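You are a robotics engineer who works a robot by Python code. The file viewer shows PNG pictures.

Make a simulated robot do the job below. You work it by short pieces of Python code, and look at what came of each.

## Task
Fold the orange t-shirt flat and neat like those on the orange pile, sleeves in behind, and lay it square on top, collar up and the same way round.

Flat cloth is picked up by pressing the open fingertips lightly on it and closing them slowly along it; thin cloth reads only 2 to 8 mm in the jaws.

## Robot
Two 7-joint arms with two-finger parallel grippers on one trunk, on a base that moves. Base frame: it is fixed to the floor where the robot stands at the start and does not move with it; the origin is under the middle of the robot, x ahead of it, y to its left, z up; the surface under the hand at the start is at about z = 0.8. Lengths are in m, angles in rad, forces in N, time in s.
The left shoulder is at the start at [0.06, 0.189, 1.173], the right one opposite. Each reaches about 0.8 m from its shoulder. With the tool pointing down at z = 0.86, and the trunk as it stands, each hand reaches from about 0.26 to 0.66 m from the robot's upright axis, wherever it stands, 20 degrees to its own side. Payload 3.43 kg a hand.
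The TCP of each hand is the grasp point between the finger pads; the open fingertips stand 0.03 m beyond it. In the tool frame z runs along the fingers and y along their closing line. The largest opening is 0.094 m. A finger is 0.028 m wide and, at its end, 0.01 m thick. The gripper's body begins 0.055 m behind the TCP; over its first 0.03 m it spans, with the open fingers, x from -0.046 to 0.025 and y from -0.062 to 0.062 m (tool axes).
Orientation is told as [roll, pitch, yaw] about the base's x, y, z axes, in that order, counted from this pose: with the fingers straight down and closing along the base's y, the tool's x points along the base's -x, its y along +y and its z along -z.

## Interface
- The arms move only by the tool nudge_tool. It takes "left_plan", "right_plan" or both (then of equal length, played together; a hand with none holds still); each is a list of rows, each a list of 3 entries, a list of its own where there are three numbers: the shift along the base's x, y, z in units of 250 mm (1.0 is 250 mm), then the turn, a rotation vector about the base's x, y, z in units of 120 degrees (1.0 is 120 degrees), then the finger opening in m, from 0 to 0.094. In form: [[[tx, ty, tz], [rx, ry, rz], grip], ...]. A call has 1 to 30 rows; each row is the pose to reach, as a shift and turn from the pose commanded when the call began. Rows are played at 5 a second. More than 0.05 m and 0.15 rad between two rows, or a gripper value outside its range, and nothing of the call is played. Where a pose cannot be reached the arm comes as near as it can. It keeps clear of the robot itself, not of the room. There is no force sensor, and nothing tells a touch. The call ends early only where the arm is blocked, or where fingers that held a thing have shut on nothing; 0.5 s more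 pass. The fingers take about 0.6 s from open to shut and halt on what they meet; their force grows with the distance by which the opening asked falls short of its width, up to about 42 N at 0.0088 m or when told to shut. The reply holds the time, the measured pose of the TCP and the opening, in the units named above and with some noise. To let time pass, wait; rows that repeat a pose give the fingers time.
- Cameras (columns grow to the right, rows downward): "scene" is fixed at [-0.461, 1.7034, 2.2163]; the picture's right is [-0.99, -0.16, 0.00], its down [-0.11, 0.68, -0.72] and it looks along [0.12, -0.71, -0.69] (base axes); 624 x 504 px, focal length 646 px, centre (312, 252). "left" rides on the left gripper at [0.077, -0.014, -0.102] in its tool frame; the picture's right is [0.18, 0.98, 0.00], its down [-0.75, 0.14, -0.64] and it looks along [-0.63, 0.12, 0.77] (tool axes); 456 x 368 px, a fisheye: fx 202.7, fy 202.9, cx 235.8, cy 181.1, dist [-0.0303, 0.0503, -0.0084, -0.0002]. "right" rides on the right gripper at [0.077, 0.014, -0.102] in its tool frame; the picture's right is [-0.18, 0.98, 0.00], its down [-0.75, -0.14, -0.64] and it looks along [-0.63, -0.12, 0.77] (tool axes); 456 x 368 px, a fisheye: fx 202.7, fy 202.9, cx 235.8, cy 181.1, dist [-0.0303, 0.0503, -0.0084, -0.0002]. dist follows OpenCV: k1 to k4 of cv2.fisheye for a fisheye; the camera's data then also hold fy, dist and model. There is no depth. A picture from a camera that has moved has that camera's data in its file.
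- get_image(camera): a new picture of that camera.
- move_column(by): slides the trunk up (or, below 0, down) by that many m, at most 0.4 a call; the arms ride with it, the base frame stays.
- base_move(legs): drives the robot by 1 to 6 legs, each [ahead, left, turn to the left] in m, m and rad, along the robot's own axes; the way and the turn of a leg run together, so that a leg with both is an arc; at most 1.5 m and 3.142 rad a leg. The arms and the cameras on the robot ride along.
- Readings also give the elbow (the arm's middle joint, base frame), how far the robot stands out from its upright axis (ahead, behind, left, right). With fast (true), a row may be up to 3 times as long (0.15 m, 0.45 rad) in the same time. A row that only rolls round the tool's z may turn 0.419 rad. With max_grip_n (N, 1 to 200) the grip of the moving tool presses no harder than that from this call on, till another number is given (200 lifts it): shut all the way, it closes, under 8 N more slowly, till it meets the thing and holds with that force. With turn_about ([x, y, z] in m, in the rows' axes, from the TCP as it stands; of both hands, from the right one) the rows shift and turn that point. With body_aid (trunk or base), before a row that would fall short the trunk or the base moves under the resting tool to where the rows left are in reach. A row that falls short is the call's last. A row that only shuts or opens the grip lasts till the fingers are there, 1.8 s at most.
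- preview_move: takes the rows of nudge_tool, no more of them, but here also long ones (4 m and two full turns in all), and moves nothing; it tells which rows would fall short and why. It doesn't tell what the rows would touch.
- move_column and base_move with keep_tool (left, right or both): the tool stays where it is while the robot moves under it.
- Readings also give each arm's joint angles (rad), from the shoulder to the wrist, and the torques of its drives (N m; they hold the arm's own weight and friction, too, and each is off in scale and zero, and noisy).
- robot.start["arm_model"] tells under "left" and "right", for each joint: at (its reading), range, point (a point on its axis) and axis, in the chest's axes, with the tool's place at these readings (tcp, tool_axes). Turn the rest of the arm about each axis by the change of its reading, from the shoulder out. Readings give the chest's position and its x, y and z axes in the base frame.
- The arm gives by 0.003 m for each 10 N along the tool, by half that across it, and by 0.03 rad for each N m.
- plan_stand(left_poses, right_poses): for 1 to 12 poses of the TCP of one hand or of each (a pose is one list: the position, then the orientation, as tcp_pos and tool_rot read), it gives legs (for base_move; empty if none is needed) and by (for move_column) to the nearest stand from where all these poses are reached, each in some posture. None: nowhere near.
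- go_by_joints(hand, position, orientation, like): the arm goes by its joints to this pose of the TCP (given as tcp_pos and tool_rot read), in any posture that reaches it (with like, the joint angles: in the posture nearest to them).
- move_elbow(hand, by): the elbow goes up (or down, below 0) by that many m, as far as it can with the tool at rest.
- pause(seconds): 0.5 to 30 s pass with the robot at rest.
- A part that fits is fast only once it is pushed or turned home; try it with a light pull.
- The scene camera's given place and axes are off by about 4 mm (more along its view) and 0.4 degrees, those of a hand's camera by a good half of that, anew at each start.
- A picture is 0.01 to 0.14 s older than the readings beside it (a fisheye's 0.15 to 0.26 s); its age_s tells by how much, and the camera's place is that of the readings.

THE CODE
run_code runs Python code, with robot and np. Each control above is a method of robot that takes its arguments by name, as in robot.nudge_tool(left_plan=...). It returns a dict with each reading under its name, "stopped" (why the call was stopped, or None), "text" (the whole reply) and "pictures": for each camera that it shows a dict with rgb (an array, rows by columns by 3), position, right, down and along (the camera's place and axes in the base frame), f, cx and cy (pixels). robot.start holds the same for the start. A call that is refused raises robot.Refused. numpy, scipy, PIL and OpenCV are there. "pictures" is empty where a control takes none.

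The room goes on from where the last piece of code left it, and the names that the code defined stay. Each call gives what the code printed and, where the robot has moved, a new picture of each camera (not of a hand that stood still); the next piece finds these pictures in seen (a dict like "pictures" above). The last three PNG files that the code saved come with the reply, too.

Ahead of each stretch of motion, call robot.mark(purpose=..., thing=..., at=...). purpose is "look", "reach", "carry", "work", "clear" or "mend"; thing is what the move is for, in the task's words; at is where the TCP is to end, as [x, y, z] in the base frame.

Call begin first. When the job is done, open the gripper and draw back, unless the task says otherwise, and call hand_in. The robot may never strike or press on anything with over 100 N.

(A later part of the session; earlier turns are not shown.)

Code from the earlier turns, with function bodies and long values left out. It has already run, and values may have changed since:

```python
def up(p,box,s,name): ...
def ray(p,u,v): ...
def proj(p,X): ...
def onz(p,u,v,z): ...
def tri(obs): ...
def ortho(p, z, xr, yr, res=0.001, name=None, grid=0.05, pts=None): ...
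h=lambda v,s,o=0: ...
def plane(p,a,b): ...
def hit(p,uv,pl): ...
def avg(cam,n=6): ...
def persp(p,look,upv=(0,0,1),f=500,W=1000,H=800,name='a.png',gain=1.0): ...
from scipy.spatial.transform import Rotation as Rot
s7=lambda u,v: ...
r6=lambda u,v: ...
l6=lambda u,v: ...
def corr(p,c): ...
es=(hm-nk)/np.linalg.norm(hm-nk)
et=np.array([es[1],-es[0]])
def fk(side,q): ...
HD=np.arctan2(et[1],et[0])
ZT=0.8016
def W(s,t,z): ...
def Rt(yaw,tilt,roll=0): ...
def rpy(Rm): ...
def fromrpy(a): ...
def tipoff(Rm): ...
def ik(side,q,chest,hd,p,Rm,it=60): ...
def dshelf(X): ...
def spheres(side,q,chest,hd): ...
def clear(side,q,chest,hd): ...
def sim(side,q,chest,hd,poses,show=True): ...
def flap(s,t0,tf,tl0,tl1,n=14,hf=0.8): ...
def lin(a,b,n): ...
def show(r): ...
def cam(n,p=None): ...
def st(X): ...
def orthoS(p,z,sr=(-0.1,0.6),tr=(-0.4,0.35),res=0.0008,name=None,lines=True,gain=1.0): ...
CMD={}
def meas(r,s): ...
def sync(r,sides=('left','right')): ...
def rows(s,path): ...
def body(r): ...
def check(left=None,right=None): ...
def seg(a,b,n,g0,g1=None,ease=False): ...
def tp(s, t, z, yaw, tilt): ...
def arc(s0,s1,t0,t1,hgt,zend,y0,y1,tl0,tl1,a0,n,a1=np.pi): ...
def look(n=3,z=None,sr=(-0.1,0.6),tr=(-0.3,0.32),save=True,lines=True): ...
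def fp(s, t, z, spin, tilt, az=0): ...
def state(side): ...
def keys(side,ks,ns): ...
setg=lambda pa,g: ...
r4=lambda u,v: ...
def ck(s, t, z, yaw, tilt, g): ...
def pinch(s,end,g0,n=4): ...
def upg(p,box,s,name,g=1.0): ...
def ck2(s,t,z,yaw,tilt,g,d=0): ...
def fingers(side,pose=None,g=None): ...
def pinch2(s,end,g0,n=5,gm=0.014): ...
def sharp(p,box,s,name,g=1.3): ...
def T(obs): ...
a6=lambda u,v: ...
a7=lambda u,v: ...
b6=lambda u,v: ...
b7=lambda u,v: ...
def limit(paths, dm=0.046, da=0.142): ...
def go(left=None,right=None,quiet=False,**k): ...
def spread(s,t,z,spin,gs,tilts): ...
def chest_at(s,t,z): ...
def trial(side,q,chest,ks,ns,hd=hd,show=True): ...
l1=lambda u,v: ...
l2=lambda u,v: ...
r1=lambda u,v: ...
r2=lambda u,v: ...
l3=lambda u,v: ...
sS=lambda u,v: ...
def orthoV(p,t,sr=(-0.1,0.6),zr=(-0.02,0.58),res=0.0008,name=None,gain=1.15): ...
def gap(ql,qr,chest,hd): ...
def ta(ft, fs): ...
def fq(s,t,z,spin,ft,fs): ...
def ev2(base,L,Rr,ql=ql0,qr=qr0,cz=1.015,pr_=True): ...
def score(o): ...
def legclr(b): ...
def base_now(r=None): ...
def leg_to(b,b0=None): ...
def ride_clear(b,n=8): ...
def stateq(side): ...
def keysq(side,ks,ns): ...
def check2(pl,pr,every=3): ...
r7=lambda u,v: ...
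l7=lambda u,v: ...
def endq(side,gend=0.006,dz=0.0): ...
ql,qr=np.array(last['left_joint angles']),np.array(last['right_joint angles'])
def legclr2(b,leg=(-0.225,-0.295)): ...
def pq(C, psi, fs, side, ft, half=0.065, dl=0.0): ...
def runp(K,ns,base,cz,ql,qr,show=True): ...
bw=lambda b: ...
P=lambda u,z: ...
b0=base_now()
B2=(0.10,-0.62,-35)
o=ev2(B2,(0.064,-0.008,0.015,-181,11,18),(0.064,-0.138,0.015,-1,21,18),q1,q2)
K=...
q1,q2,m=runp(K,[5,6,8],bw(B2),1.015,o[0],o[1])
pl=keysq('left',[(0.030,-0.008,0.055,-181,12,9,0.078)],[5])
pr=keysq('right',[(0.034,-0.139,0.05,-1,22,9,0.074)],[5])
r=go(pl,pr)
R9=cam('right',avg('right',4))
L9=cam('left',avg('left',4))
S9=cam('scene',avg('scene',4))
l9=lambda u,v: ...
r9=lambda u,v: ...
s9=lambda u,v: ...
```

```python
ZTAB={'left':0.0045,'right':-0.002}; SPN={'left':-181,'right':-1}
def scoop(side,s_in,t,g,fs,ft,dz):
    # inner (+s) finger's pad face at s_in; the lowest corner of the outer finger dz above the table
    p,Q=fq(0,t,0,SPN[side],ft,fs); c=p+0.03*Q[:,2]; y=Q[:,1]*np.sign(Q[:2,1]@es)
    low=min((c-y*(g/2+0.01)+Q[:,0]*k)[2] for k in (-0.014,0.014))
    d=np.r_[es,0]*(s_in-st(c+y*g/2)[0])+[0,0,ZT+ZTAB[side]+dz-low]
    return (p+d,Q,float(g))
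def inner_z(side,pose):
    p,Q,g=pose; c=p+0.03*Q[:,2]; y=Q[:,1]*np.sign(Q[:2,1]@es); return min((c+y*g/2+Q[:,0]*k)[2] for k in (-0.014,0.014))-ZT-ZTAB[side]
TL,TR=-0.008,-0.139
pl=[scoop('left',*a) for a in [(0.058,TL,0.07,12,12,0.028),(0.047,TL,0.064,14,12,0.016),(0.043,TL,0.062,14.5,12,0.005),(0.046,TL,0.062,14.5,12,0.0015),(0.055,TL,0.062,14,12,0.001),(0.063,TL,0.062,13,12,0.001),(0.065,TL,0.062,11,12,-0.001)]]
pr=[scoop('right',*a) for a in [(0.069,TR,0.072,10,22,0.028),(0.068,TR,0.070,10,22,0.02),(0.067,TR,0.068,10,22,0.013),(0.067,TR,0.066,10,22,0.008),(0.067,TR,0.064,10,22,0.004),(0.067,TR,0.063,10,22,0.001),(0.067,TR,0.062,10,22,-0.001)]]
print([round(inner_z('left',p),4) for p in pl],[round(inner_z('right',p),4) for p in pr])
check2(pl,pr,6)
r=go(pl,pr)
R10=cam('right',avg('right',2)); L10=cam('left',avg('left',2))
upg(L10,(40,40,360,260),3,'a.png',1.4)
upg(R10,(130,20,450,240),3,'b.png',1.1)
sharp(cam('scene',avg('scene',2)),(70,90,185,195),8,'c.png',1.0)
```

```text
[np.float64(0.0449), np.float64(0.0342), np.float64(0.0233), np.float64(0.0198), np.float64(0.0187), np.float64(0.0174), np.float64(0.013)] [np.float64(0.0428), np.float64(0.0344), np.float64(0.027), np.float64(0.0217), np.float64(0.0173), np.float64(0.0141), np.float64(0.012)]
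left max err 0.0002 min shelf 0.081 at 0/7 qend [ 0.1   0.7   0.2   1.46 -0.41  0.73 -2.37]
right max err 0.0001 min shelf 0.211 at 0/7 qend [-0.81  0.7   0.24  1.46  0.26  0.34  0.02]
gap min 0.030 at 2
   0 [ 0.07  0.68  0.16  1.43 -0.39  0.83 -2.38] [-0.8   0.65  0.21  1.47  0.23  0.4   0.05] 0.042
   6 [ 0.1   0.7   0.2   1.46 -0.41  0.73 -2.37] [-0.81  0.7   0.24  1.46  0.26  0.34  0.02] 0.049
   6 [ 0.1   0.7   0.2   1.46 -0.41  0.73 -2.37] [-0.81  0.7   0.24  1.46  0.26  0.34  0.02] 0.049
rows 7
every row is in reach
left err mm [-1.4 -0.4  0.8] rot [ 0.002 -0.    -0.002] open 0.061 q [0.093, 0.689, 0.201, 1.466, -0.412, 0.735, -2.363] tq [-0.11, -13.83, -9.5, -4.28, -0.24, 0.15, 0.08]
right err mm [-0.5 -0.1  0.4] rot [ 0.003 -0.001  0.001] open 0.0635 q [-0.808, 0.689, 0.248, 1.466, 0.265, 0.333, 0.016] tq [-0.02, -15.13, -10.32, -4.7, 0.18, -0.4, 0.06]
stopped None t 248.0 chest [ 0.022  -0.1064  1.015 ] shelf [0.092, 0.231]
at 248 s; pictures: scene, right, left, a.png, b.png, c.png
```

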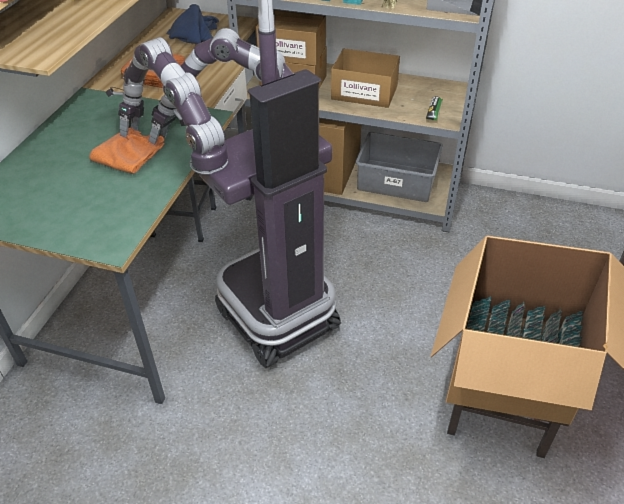

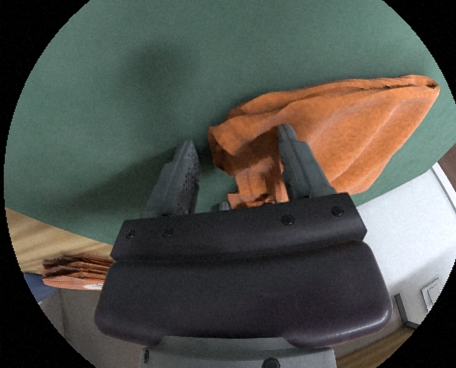

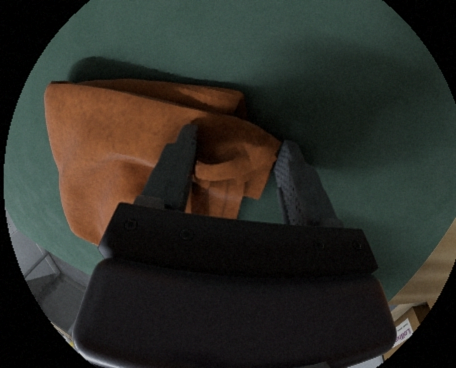

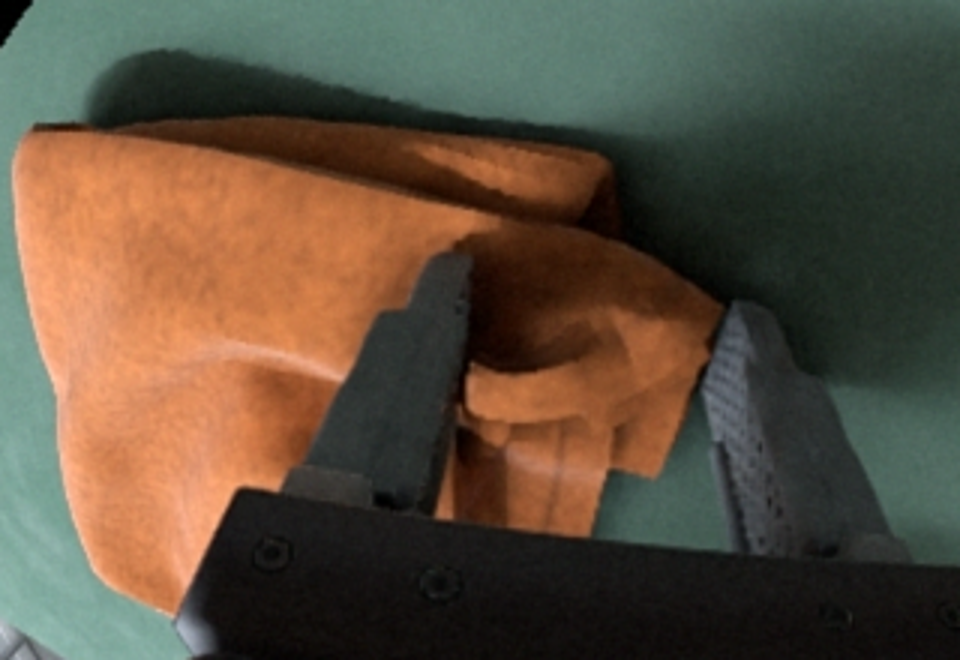

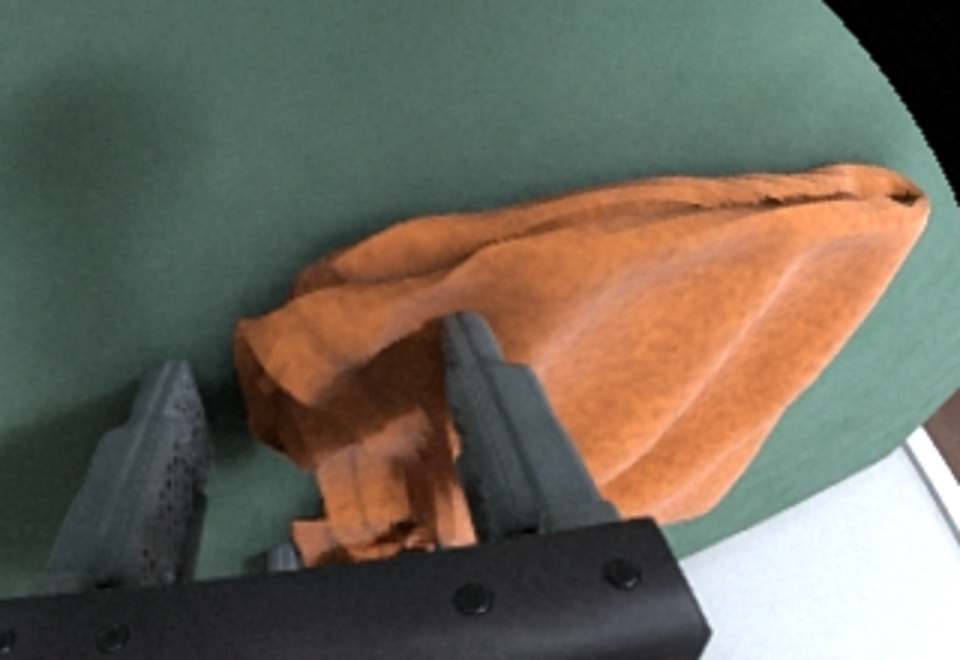

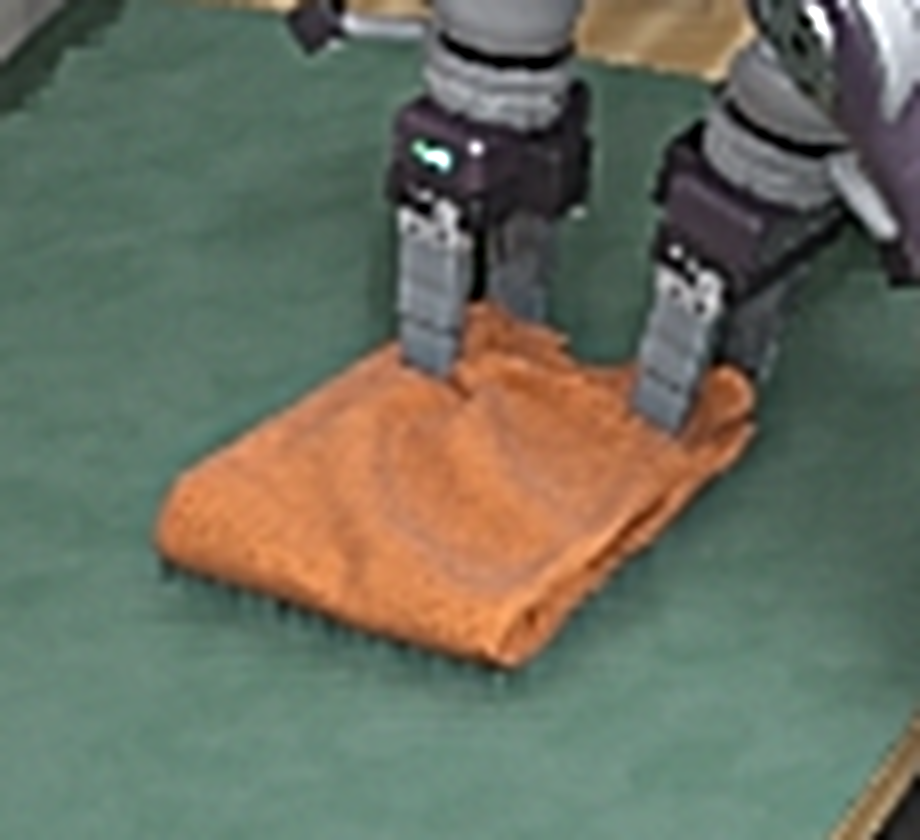

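```python
seqL=[(0.054,12,-0.002),(0.046,12.5,-0.002),(0.038,13.5,-0.002),(0.030,15,-0.002),(0.022,18,-0.0015),(0.015,19,0.001)]
seqR=[(0.054,10,-0.0025),(0.046,11,-0.0025),(0.038,12.5,-0.0025),(0.030,15,-0.0025),(0.022,18,-0.002),(0.015,19,0.0005)]
pl=[scoop('left',0.065,TL,g,fs,12,dz) for g,fs,dz in seqL]; pr=[scoop('right',0.067,TR,g,fs,22,dz) for g,fs,dz in seqR]
pl+=[(*scoop('left',0.065,TL,0.012,19,12,0.002)[:2],0.0)]*3; pr+=[(*scoop('right',0.067,TR,0.012,19,22,0.0015)[:2],0.0)]*3
print([round(inner_z('left',p),4) for p in pl[:6]])
check2(pl,pr,8)
r=go(pl,pr)
a,b=stateq('left'),stateq('right'); print(a.round(3),b.round(3))
R10=cam('right',avg('right',1)); L10=cam('left',avg('left',1))
upg(L10,(120,60,340,240),4,'a.png',1.4)
upg(R10,(130,50,350,230),4,'b.png',1.1)
sharp(cam('scene',avg('scene',1)),(70,90,185,195),8,'c.png',1.0)
```

```text
[np.float64(0.0115), np.float64(0.0103), np.float64(0.0094), np.float64(0.0085), np.float64(0.0085), np.float64(0.0092)]
left max err 0.0002 min shelf 0.093 at 0/9 qend [ 0.08  0.72  0.2   1.44 -0.54  0.83 -2.29]
right max err 0.0002 min shelf 0.233 at 0/9 qend [-0.79  0.67  0.34  1.4   0.71  0.36 -0.36]
gap min 0.047 at 0
   0 [ 0.1   0.7   0.2   1.46 -0.43  0.74 -2.36] [-0.81  0.71  0.25  1.46  0.25  0.33  0.03] 0.047
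   8 [ 0.08  0.72  0.2   1.44 -0.54  0.83 -2.29] [-0.79  0.67  0.34  1.4   0.71  0.36 -0.36] 0.051
   8 [ 0.08  0.72  0.2   1.44 -0.54  0.83 -2.29] [-0.79  0.67  0.34  1.4   0.71  0.36 -0.36] 0.051
rows 9
every row is in reach
left err mm [-1.6 -1.7  1.3] rot [ 0.004  0.006 -0.001] open 0.0088 q [0.082, 0.717, 0.201, 1.442, -0.534, 0.841, -2.295] tq [1.08, -13.3, -8.26, -3.04, -0.41, 0.37, 0.09]
right err mm [-0.2 -0.   0.1] rot [ 0.003 -0.001 -0.002] open 0.0063 q [-0.791, 0.658, 0.349, 1.403, 0.714, 0.361, -0.361] tq [-0.5, -15.45, -10.19, -4.34, 0.31, -0.15, 0.07]
stopped None t 249.9 chest [ 0.0217 -0.1067  1.015 ] shelf [0.096, 0.237]
[ 5.90e-02 -8.00e-03  1.40e-02 -1.81e+02  1.20e+01  1.90e+01  0.00e+00] [ 6.10e-02 -1.39e-01  1.00e-02 -1.00e+00  2.20e+01  1.90e+01  0.00e+00]
at 252 s; pictures: scene, right, left, a.png, b.png, c.png
```

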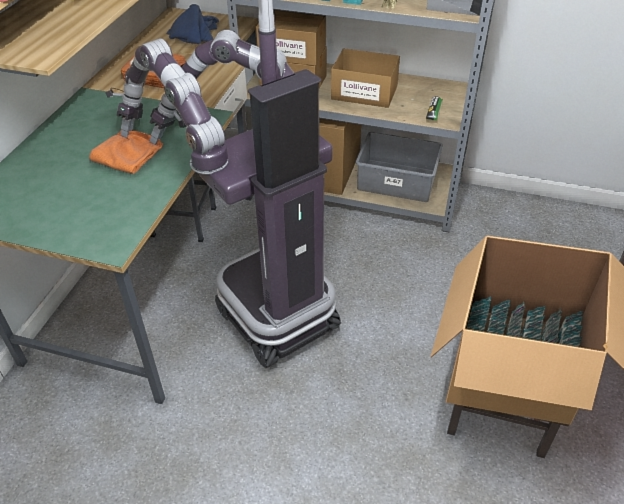

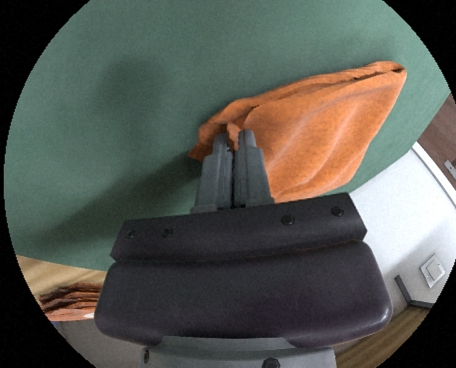

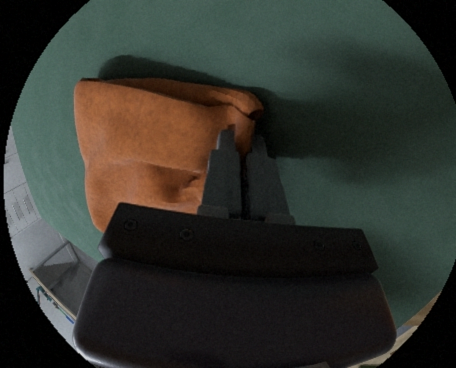

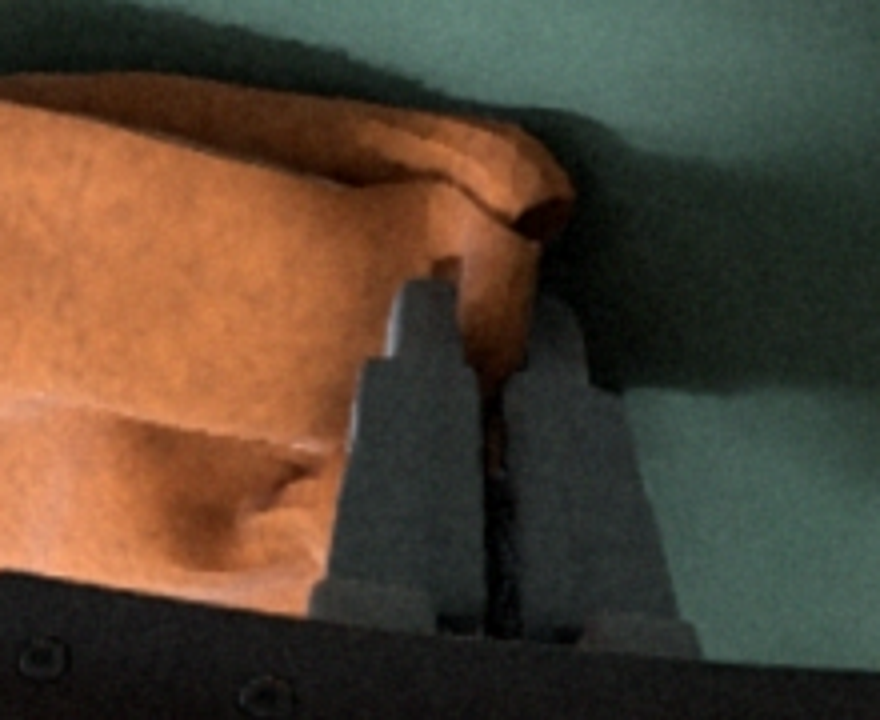

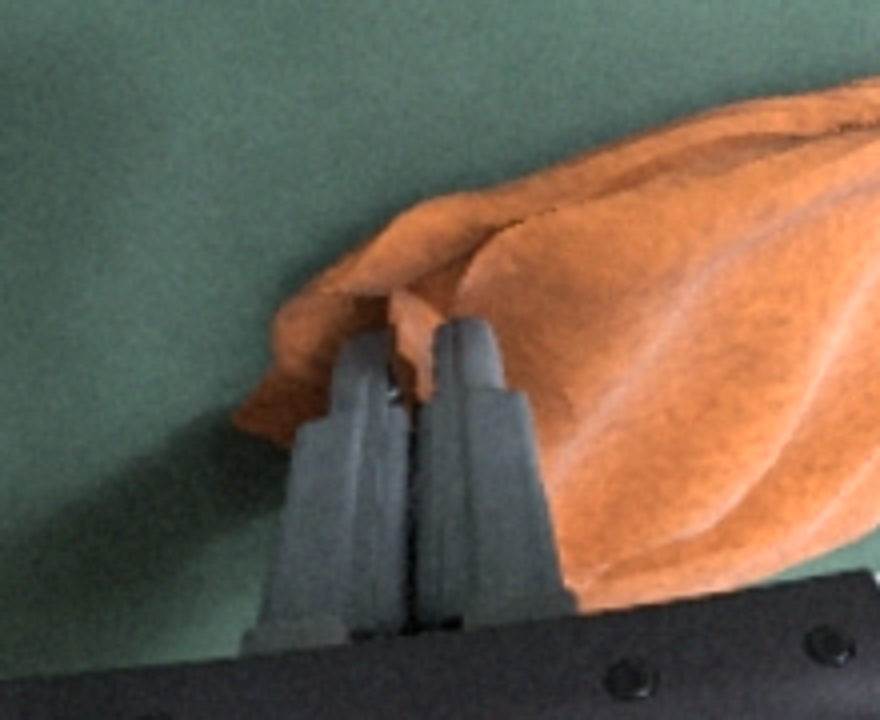

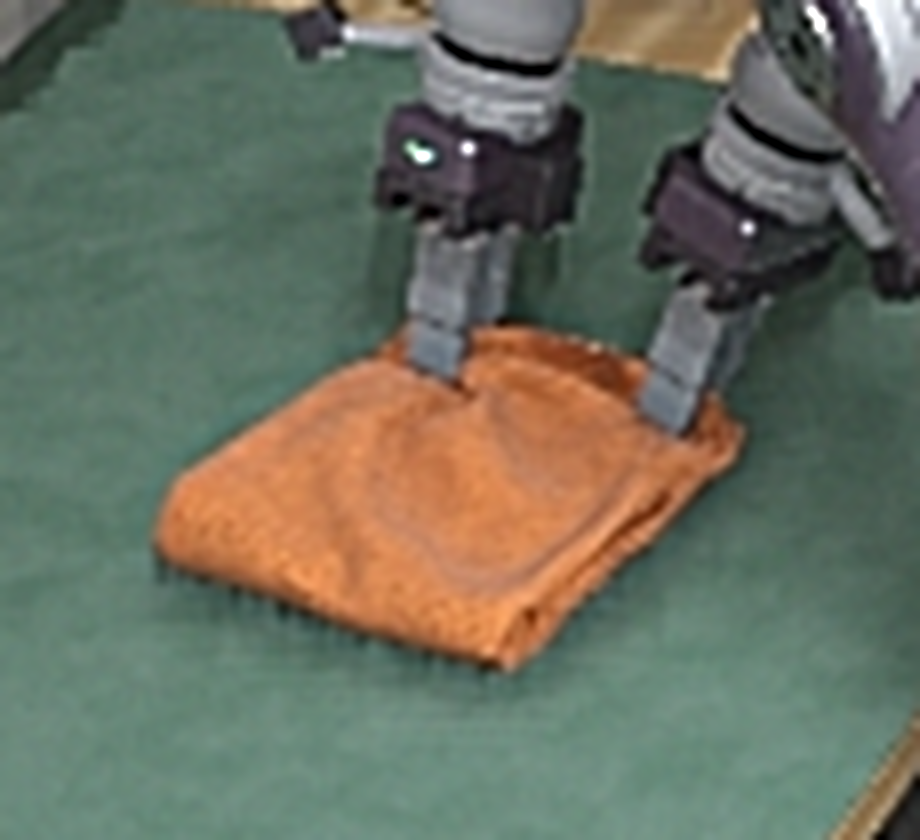

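```python
def scoop_in(side,s_in,t,g,fs,ft,zi):
    ps=scoop(side,s_in,t,g,fs,ft,0); return (ps[0]+[0,0,zi-inner_z(side,ps)],ps[1],ps[2])
pr=[scoop_in('right',0.067,TR,g,fs,22,zi) for g,fs,zi in [(0.014,13,0.012),(0.028,7,0.013),(0.046,3,0.014),(0.062,3,0.013),(0.062,5,0.009)]]+[scoop('right',0.067,TR,0.062,7.5,22,-0.002),scoop('right',0.067,TR,0.062,8,22,-0.0045)]
print([round(inner_z('right',p),4) for p in pr]); check(right=pr)
robot.mark(purpose='mend',thing='folded orange t-shirt, near shoulder (grip again)',at=pr[-1][0].tolist())
r=go(right=pr)
R10=cam('right',avg('right',2))
upg(R10,(130,50,350,230),4,'b.png',1.2)
```

```text
[np.float64(0.012), np.float64(0.013), np.float64(0.014), np.float64(0.013), np.float64(0.009), np.float64(0.0079), np.float64(0.006)]
right max err 0.0001 min shelf 0.223 at 2/7 qend [-0.82  0.74  0.19  1.49  0.15  0.33  0.13]
   max step 0.008 m 0.105 rad, rows 7
every row is in reach
right err mm [-0.3  0.4  2.9] rot [-0.002 -0.001  0.001] open 0.062 q [-0.824, 0.723, 0.202, 1.48, 0.136, 0.335, 0.138] tq [0.51, -12.14, -7.9, -3.18, 0.09, -0.09, 0.12]
stopped None t 253.6 chest [ 0.0213 -0.1062  1.015 ] shelf [0.096, 0.232]
at 254 s; pictures: scene, right, b.png
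```

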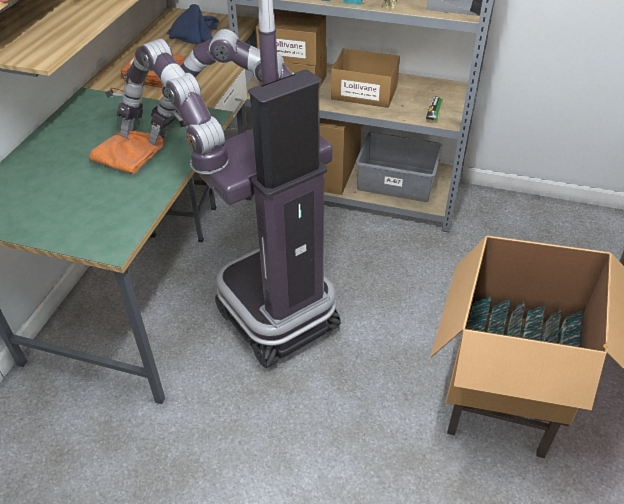

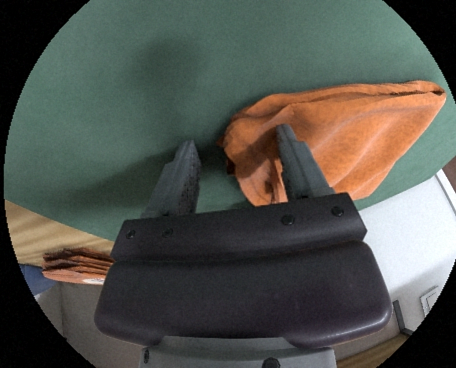

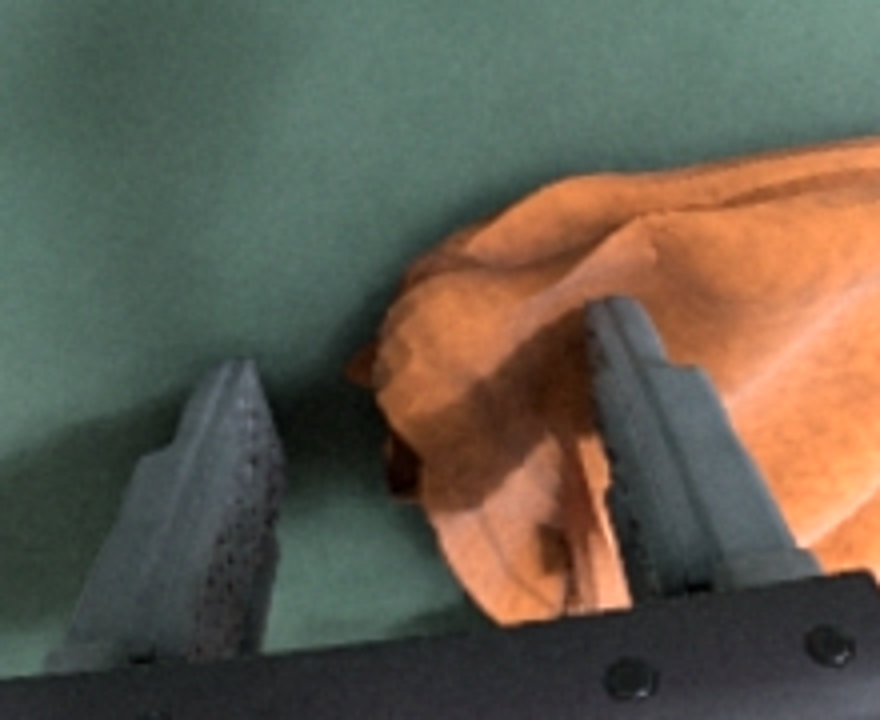

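```python
ZTAB['right']=-0.0038; TR=-0.135
pr=[scoop('right',0.067,-0.137,0.062,10,20,0.002),scoop('right',0.067,TR,0.062,10,18,-0.001)]
pr+=[scoop('right',0.067,TR,g,fs,18,dz) for g,fs,dz in [(0.056,10.5,-0.003),(0.050,11.5,-0.003),(0.044,13,-0.003),(0.038,14.5,-0.003),(0.031,17,-0.003),(0.024,20,-0.0025),(0.016,21,-0.0005)]]
pr+=[(*scoop('right',0.067,TR,0.012,21,18,0.001)[:2],0.0)]*3
print([round(inner_z('right',p),4) for p in pr[:9]]); check2([(*CMD['left'],0.0)]*len(pr),pr,11)
r=go(right=pr)
R10=cam('right',avg('right',1))
upg(R10,(130,50,350,230),4,'b.png',1.2)
```

```text
[np.float64(0.0149), np.float64(0.0119), np.float64(0.0094), np.float64(0.0093), np.float64(0.0094), np.float64(0.0093), np.float64(0.0092), np.float64(0.0093), np.float64(0.0089)]
left max err 0.0000 min shelf 0.097 at 0/12 qend [ 0.08  0.72  0.2   1.44 -0.54  0.83 -2.29]
right max err 0.0001 min shelf 0.216 at 1/12 qend [-0.76  0.77  0.23  1.37  0.68  0.48 -0.33]
gap min 0.028 at 1
   0 [ 0.08  0.72  0.2   1.44 -0.54  0.83 -2.29] [-0.8   0.74  0.19  1.44  0.25  0.4   0.03] 0.035
   11 [ 0.08  0.72  0.2   1.44 -0.54  0.83 -2.29] [-0.76  0.77  0.23  1.37  0.68  0.48 -0.33] 0.038
   11 [ 0.08  0.72  0.2   1.44 -0.54  0.83 -2.29] [-0.76  0.77  0.23  1.37  0.68  0.48 -0.33] 0.038
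rows 12
every row is in reach
right err mm [-0.5 -0.3  0.4] rot [-0.004 -0.001  0.001] open 0.0065 q [-0.766, 0.752, 0.241, 1.377, 0.668, 0.478, -0.326] tq [-1.03, -15.71, -9.62, -3.98, 0.46, 0.07, 0.07]
stopped None t 257.9 chest [ 0.0217 -0.1069  1.0148] shelf [0.096, 0.224]
at 258 s; pictures: scene, right, b.png
```

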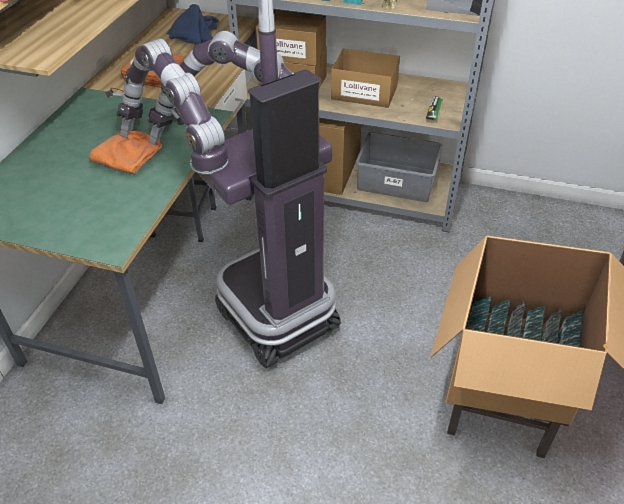

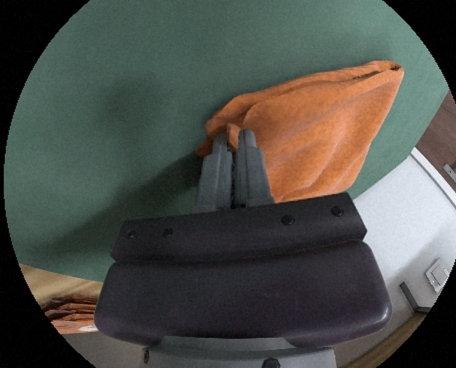

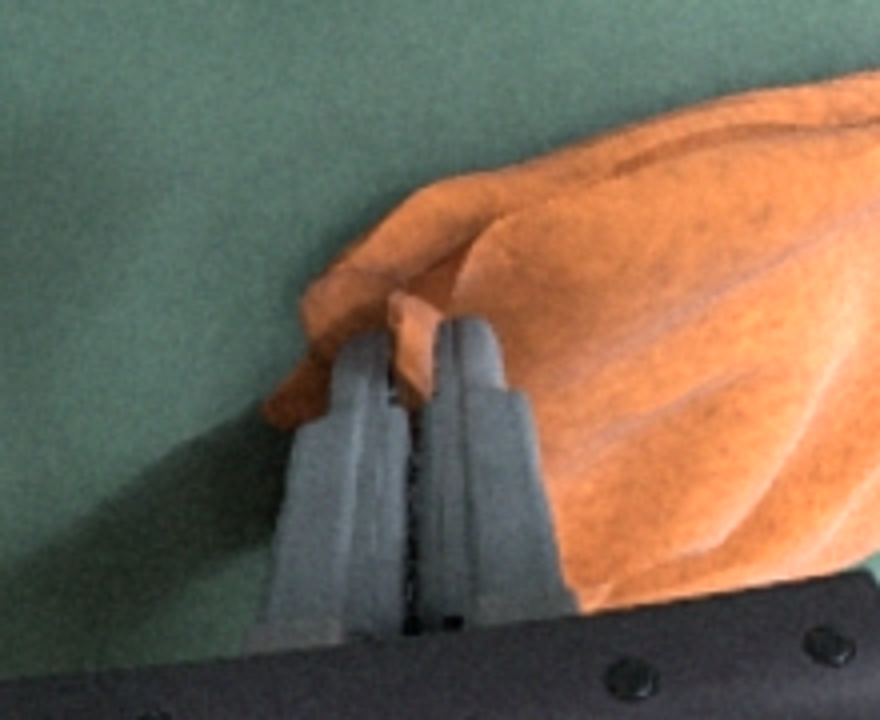

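```python
a,b=stateq('left'),stateq('right')
pl=keysq('left',[(a[0]+0.008,a[1]-0.002,0.052,-181,12,12,0)],[3]); pr=keysq('right',[(b[0]+0.008,b[1]-0.002,0.046,-1,19,13,0)],[3])
robot.mark(purpose='carry',thing='folded orange t-shirt',at=pr[-1][0].tolist())
r=go(pl,pr)
R10=cam('right',avg('right',1)); L10=cam('left',avg('left',1))
upg(L10,(100,40,340,240),4,'a.png',1.4)
upg(R10,(130,30,370,230),4,'b.png',1.2)
sharp(cam('scene',avg('scene',1)),(70,90,185,195),8,'c.png',1.0)
```

```text
left err mm [-0.9 -1.5  0.9] rot [ 0.001 -0.     0.001] open 0.0083 q [0.145, 0.586, 0.188, 1.532, -0.407, 0.777, -2.431] tq [0.1, -13.63, -9.2, -4.26, -0.32, -0.03, 0.09]
right err mm [ 0.5 -0.5  0.3] rot [0.002 0.002 0.   ] open 0.0063 q [-0.845, 0.712, 0.147, 1.41, 0.272, 0.511, 0.075] tq [-0.68, -15.42, -10.64, -5.0, 0.13, -0.29, 0.13]
stopped None t 260.0 chest [ 0.0222 -0.1066  1.0149] shelf [0.074, 0.193]
at 262 s; pictures: scene, right, left, a.png, b.png, c.png
```

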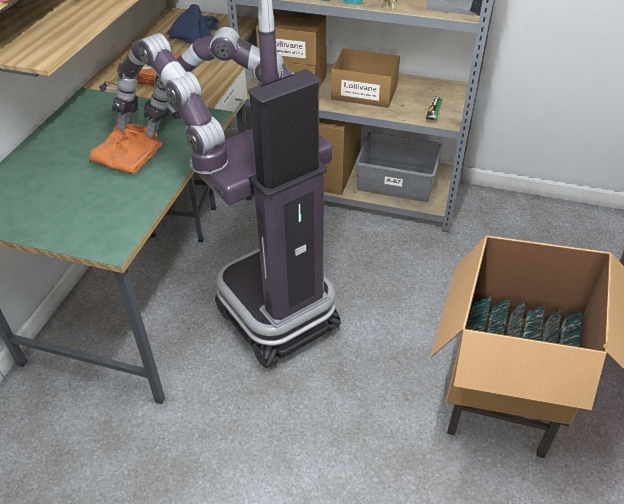

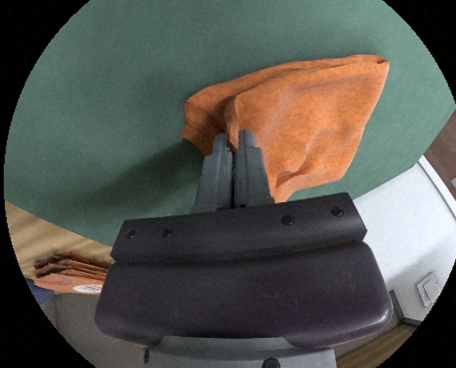

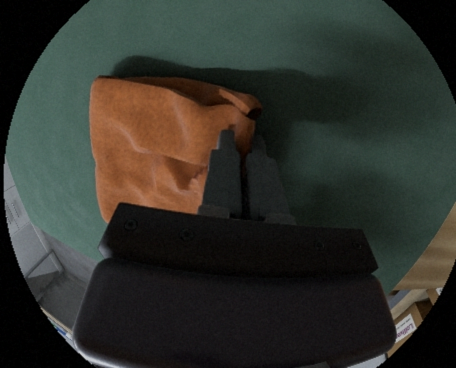

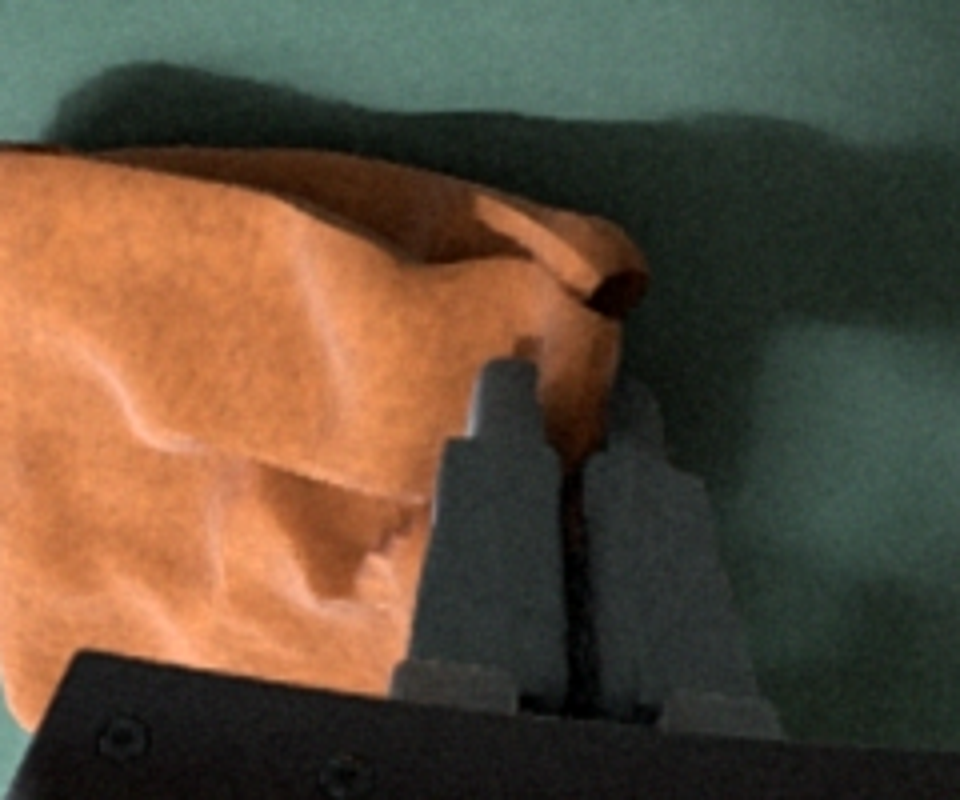

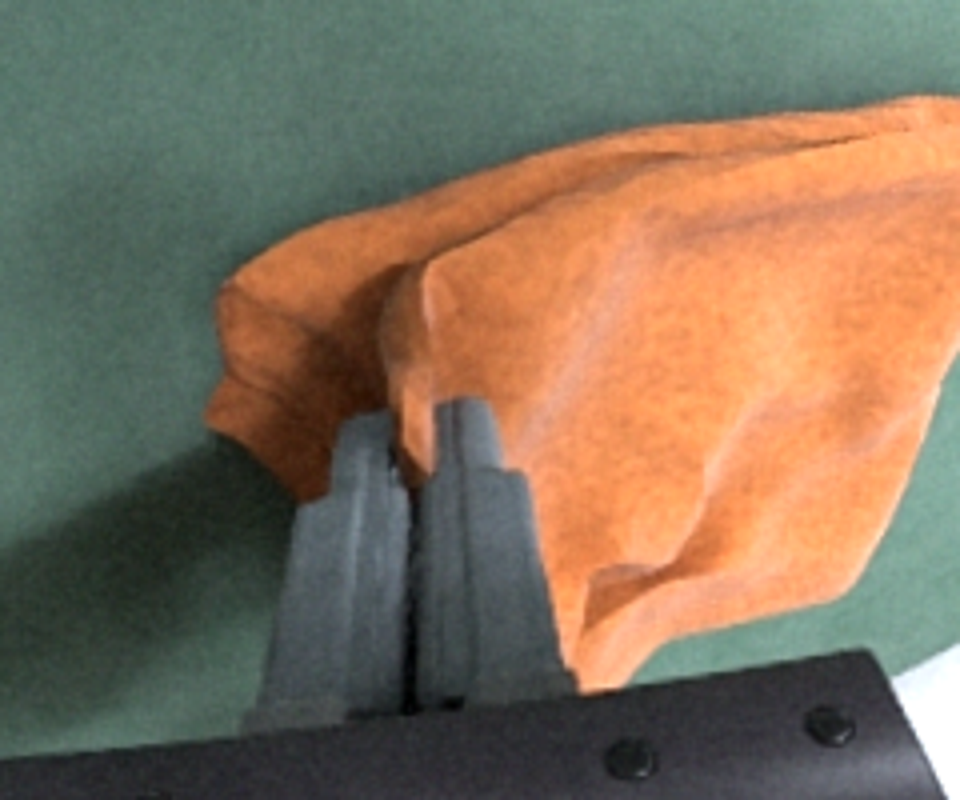

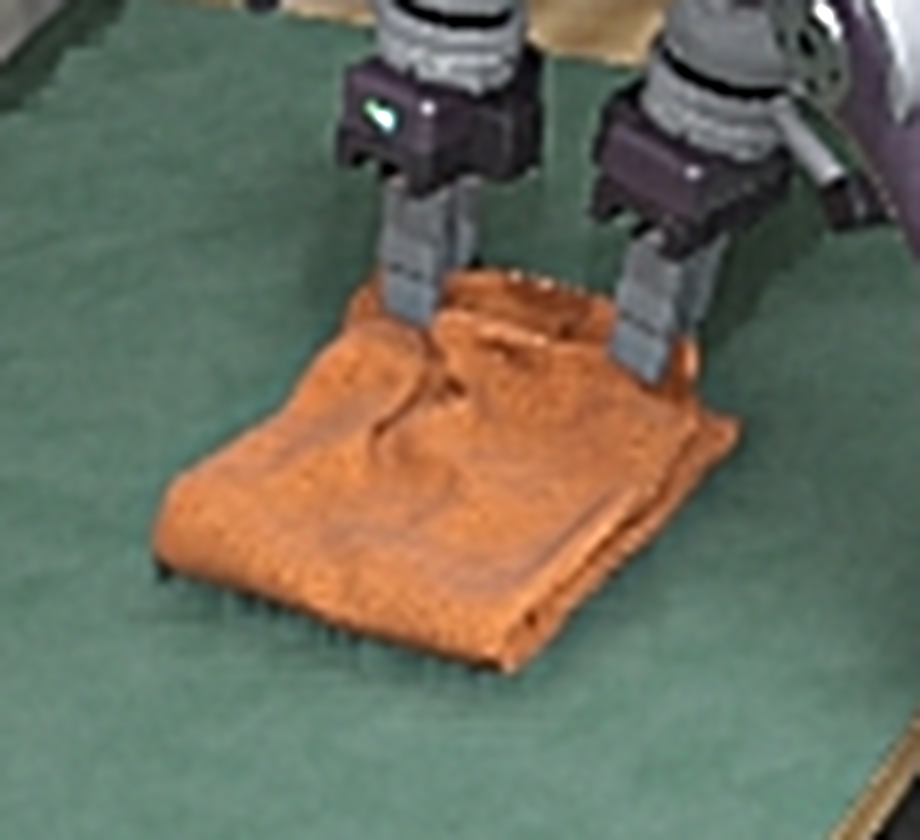

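```python
R10=cam('right',avg('right',3)); S10=cam('scene')
r10=lambda u,v:(R10,h(u,4,130),h(v,4,30)); s10=lambda u,v:(S10,h(u,8,70),h(v,8,90))
print(T([r10(222,292),s10(738,432)]))
for z in (-0.002,0.004,0.01): print(z,[st(onz(*r10(*p),ZT+z)).round(4).tolist() for p in [(222,292),(225,372),(207,420),(232,283)]])
sharp(R10,(170,70,250,160),10,'a.png',1.2)
orthoS(R10,ZT+0.002,(-0.01,0.13),(-0.2,-0.07),res=0.00015,name='b.png',gain=1.25,lines=False);
```

```text
([0.0406, -0.1619], np.float64(-0.0002), [[-0.3, -0.5], [-0.1, -0.1]])
-0.002 [[0.0405, -0.1602], [0.033, -0.1391], [0.0236, -0.1274], [0.0433, -0.1614]]
0.004 [[0.0412, -0.1639], [0.0341, -0.1436], [0.025, -0.1324], [0.0439, -0.1651]]
0.01 [[0.042, -0.1677], [0.0351, -0.1482], [0.0264, -0.1374], [0.0445, -0.1688]]
at 262 s; pictures: a.png, b.png
```

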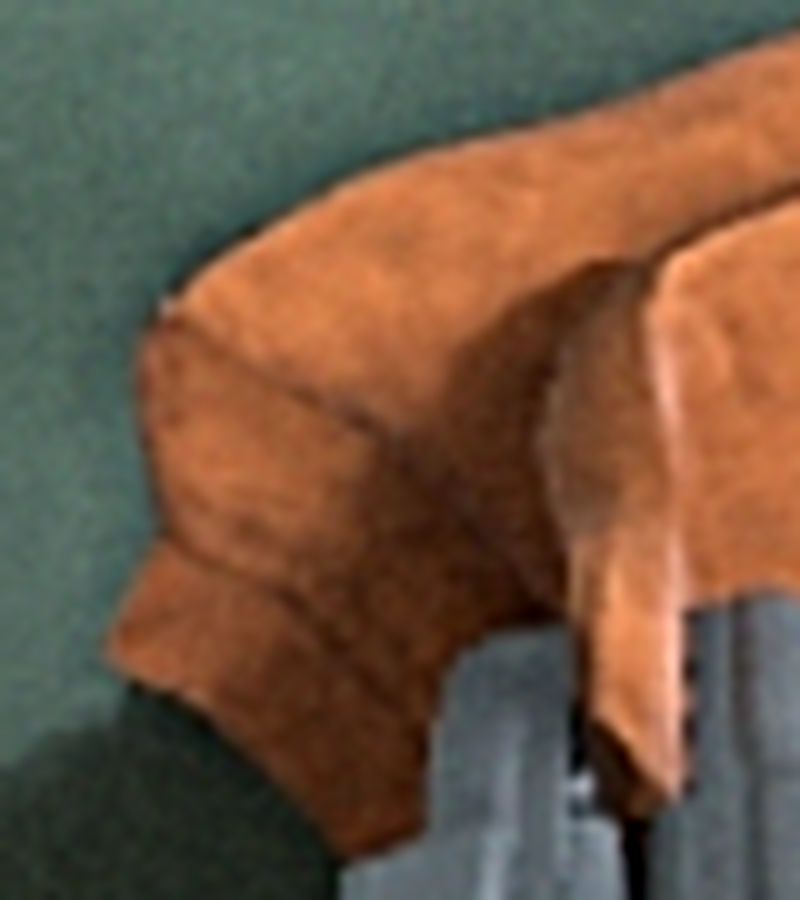

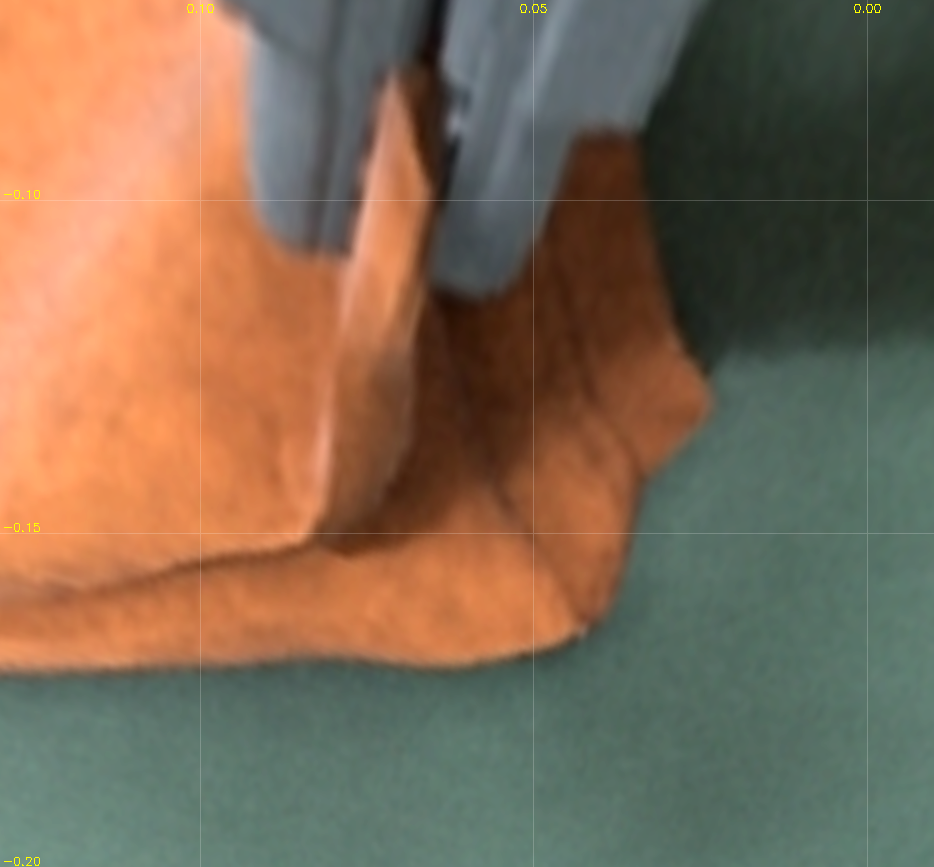

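```python
def scoopd(side,s_in,t_in,ang,g,phi,side_tilt,dz=None,zi=None):
    # closing direction 'ang' degrees from +s towards +t; inner pad face centre at (s_in,t_in); lean phi towards the inner finger
    u=np.r_[np.cos(np.radians(ang))*es+np.sin(np.radians(ang))*et,0]; v=np.cross([0,0,1.],u)
    Q=Rt(HD+np.radians(-ang),0)
    Q=Rot.from_rotvec(-v*np.radians(phi)).as_matrix()@Rot.from_rotvec(u*np.radians(side_tilt)).as_matrix()@Q
    y=Q[:,1]*np.sign(Q[:,1]@u); c=W(s_in,t_in,0)-y*g/2
    lo=min((c-y*(g/2+0.01)+Q[:,0]*k)[2] for k in (-0.014,0.014)); li=min((c+y*g/2+Q[:,0]*k)[2] for k in (-0.014,0.014))
    c=c+[0,0,ZT+ZTAB[side]+(dz-lo if zi is None else zi-li)]
    return (c-0.03*Q[:,2],Q,float(g))
t_=scoopd('right',0.064,-0.143,45,0.056,10,-3,dz=0); z_=t_[1][:,2]; print('lean s,t',z_[:2]@es,z_[:2]@et)
a=stateq('left')
pr=keysq('right',[(0.060,-0.138,0.038,-4,18,10,0.02),(0.050,-0.142,0.040,-10,16,8,0.04)],[1,2])
pr+=seg(pr[-1],scoopd('right',0.064,-0.143,45,0.058,9,-3,zi=0.042),4,0.04,0.058)
pl=keysq('left',[(a[0],a[1]+0.003,0.052,-181,6,9,0)],[len(pr)])
check2(pl,pr,3)
test=[scoopd('right',0.064,-0.143,45,g,ph,-3,dz=-0.002) for g,ph in ((0.058,9),(0.04,13),(0.02,20),(0.012,20))]
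check2(pl+[pl[-1]]*4,pr+test,20)
```

```text
lean s,t 0.08561241799180315 0.15962663711033911
left max err 0.0002 min shelf 0.058 at 6/7 qend [ 0.2   0.66  0.14  1.45 -0.24  0.88 -2.6 ]
right max err 0.0000 min shelf 0.180 at 6/7 qend [-0.85  0.79  0.09  1.34  0.05  0.76  0.99]
gap min 0.036 at 1
   0 [ 0.16  0.6   0.18  1.52 -0.38  0.78 -2.46] [-0.85  0.74  0.14  1.4   0.18  0.53  0.2 ] 0.036
   3 [ 0.18  0.63  0.16  1.48 -0.31  0.83 -2.54] [-0.85  0.75  0.11  1.38  0.09  0.63  0.52] 0.036
   6 [ 0.2   0.66  0.14  1.45 -0.24  0.88 -2.6 ] [-0.85  0.79  0.09  1.34  0.05  0.76  0.99] 0.037
   6 [ 0.2   0.66  0.14  1.45 -0.24  0.88 -2.6 ] [-0.85  0.79  0.09  1.34  0.05  0.76  0.99] 0.037
rows 8
every row is in reach
left max err 0.0002 min shelf 0.058 at 6/11 qend [ 0.2   0.66  0.14  1.45 -0.24  0.88 -2.6 ]
right max err 0.0000 min shelf 0.180 at 6/11 qend [-0.83  0.78  0.17  1.41  0.31  0.47  0.75]
gap min 0.036 at 1
   0 [ 0.16  0.6   0.18  1.52 -0.38  0.78 -2.46] [-0.85  0.74  0.14  1.4   0.18  0.53  0.2 ] 0.036
   10 [ 0.2   0.66  0.14  1.45 -0.24  0.88 -2.6 ] [-0.83  0.78  0.17  1.41  0.31  0.47  0.75] 0.053
rows 12
every row is in reach
at 262 s; pictures: scene
```

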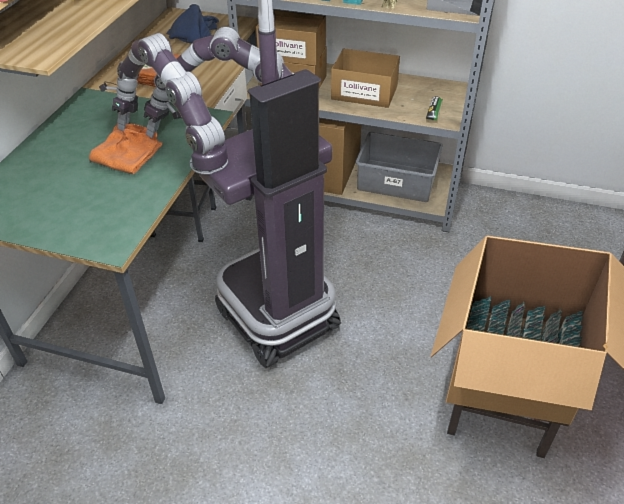

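```python
pl=keysq('left',[(a[0]-0.004,a[1],0.036,-181,7,10,0)],[len(pr)])
check2(pl,pr,6)
robot.mark(purpose='mend',thing='folded orange t-shirt, near shoulder (grip again)',at=test[-1][0].tolist())
r=go(pl,pr)
R11=cam('right',avg('right',2))
sharp(R11,(150,50,330,220),5,'a.png',1.15)
orthoS(R11,ZT+0.005,(-0.02,0.13),(-0.21,-0.07),res=0.00016,name='b.png',gain=1.25,lines=False);
sharp(cam('scene',avg('scene',1)),(70,90,185,195),8,'c.png',1.0)
```

```text
left max err 0.0001 min shelf 0.070 at 6/7 qend [ 0.18  0.67  0.17  1.46 -0.29  0.83 -2.54]
right max err 0.0000 min shelf 0.180 at 6/7 qend [-0.85  0.79  0.09  1.34  0.05  0.76  0.99]
gap min 0.024 at 6
   0 [ 0.15  0.6   0.19  1.52 -0.39  0.78 -2.45] [-0.85  0.74  0.14  1.4   0.18  0.53  0.2 ] 0.034
   6 [ 0.18  0.67  0.17  1.46 -0.29  0.83 -2.54] [-0.85  0.79  0.09  1.34  0.05  0.76  0.99] 0.024
   6 [ 0.18  0.67  0.17  1.46 -0.29  0.83 -2.54] [-0.85  0.79  0.09  1.34  0.05  0.76  0.99] 0.024
rows 8
every row is in reach
left err mm [-0.4 -1.   0.8] rot [ 0.005 -0.001 -0.003] open 0.0083 q [0.171, 0.663, 0.166, 1.463, -0.293, 0.834, -2.536] tq [0.03, -14.44, -9.15, -3.94, -0.25, -0.06, 0.07]
right err mm [-0.2  0.7 -0.2] rot [-0.006 -0.002 -0.001] open 0.0575 q [-0.855, 0.775, 0.098, 1.344, 0.042, 0.761, 1.007] tq [0.05, -16.57, -10.67, -4.77, 0.18, -0.1, 0.07]
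stopped None t 263.5 chest [ 0.0222 -0.1064  1.0149] shelf [0.07, 0.18]
at 264 s; pictures: scene, right, left, a.png, b.png, c.png
```

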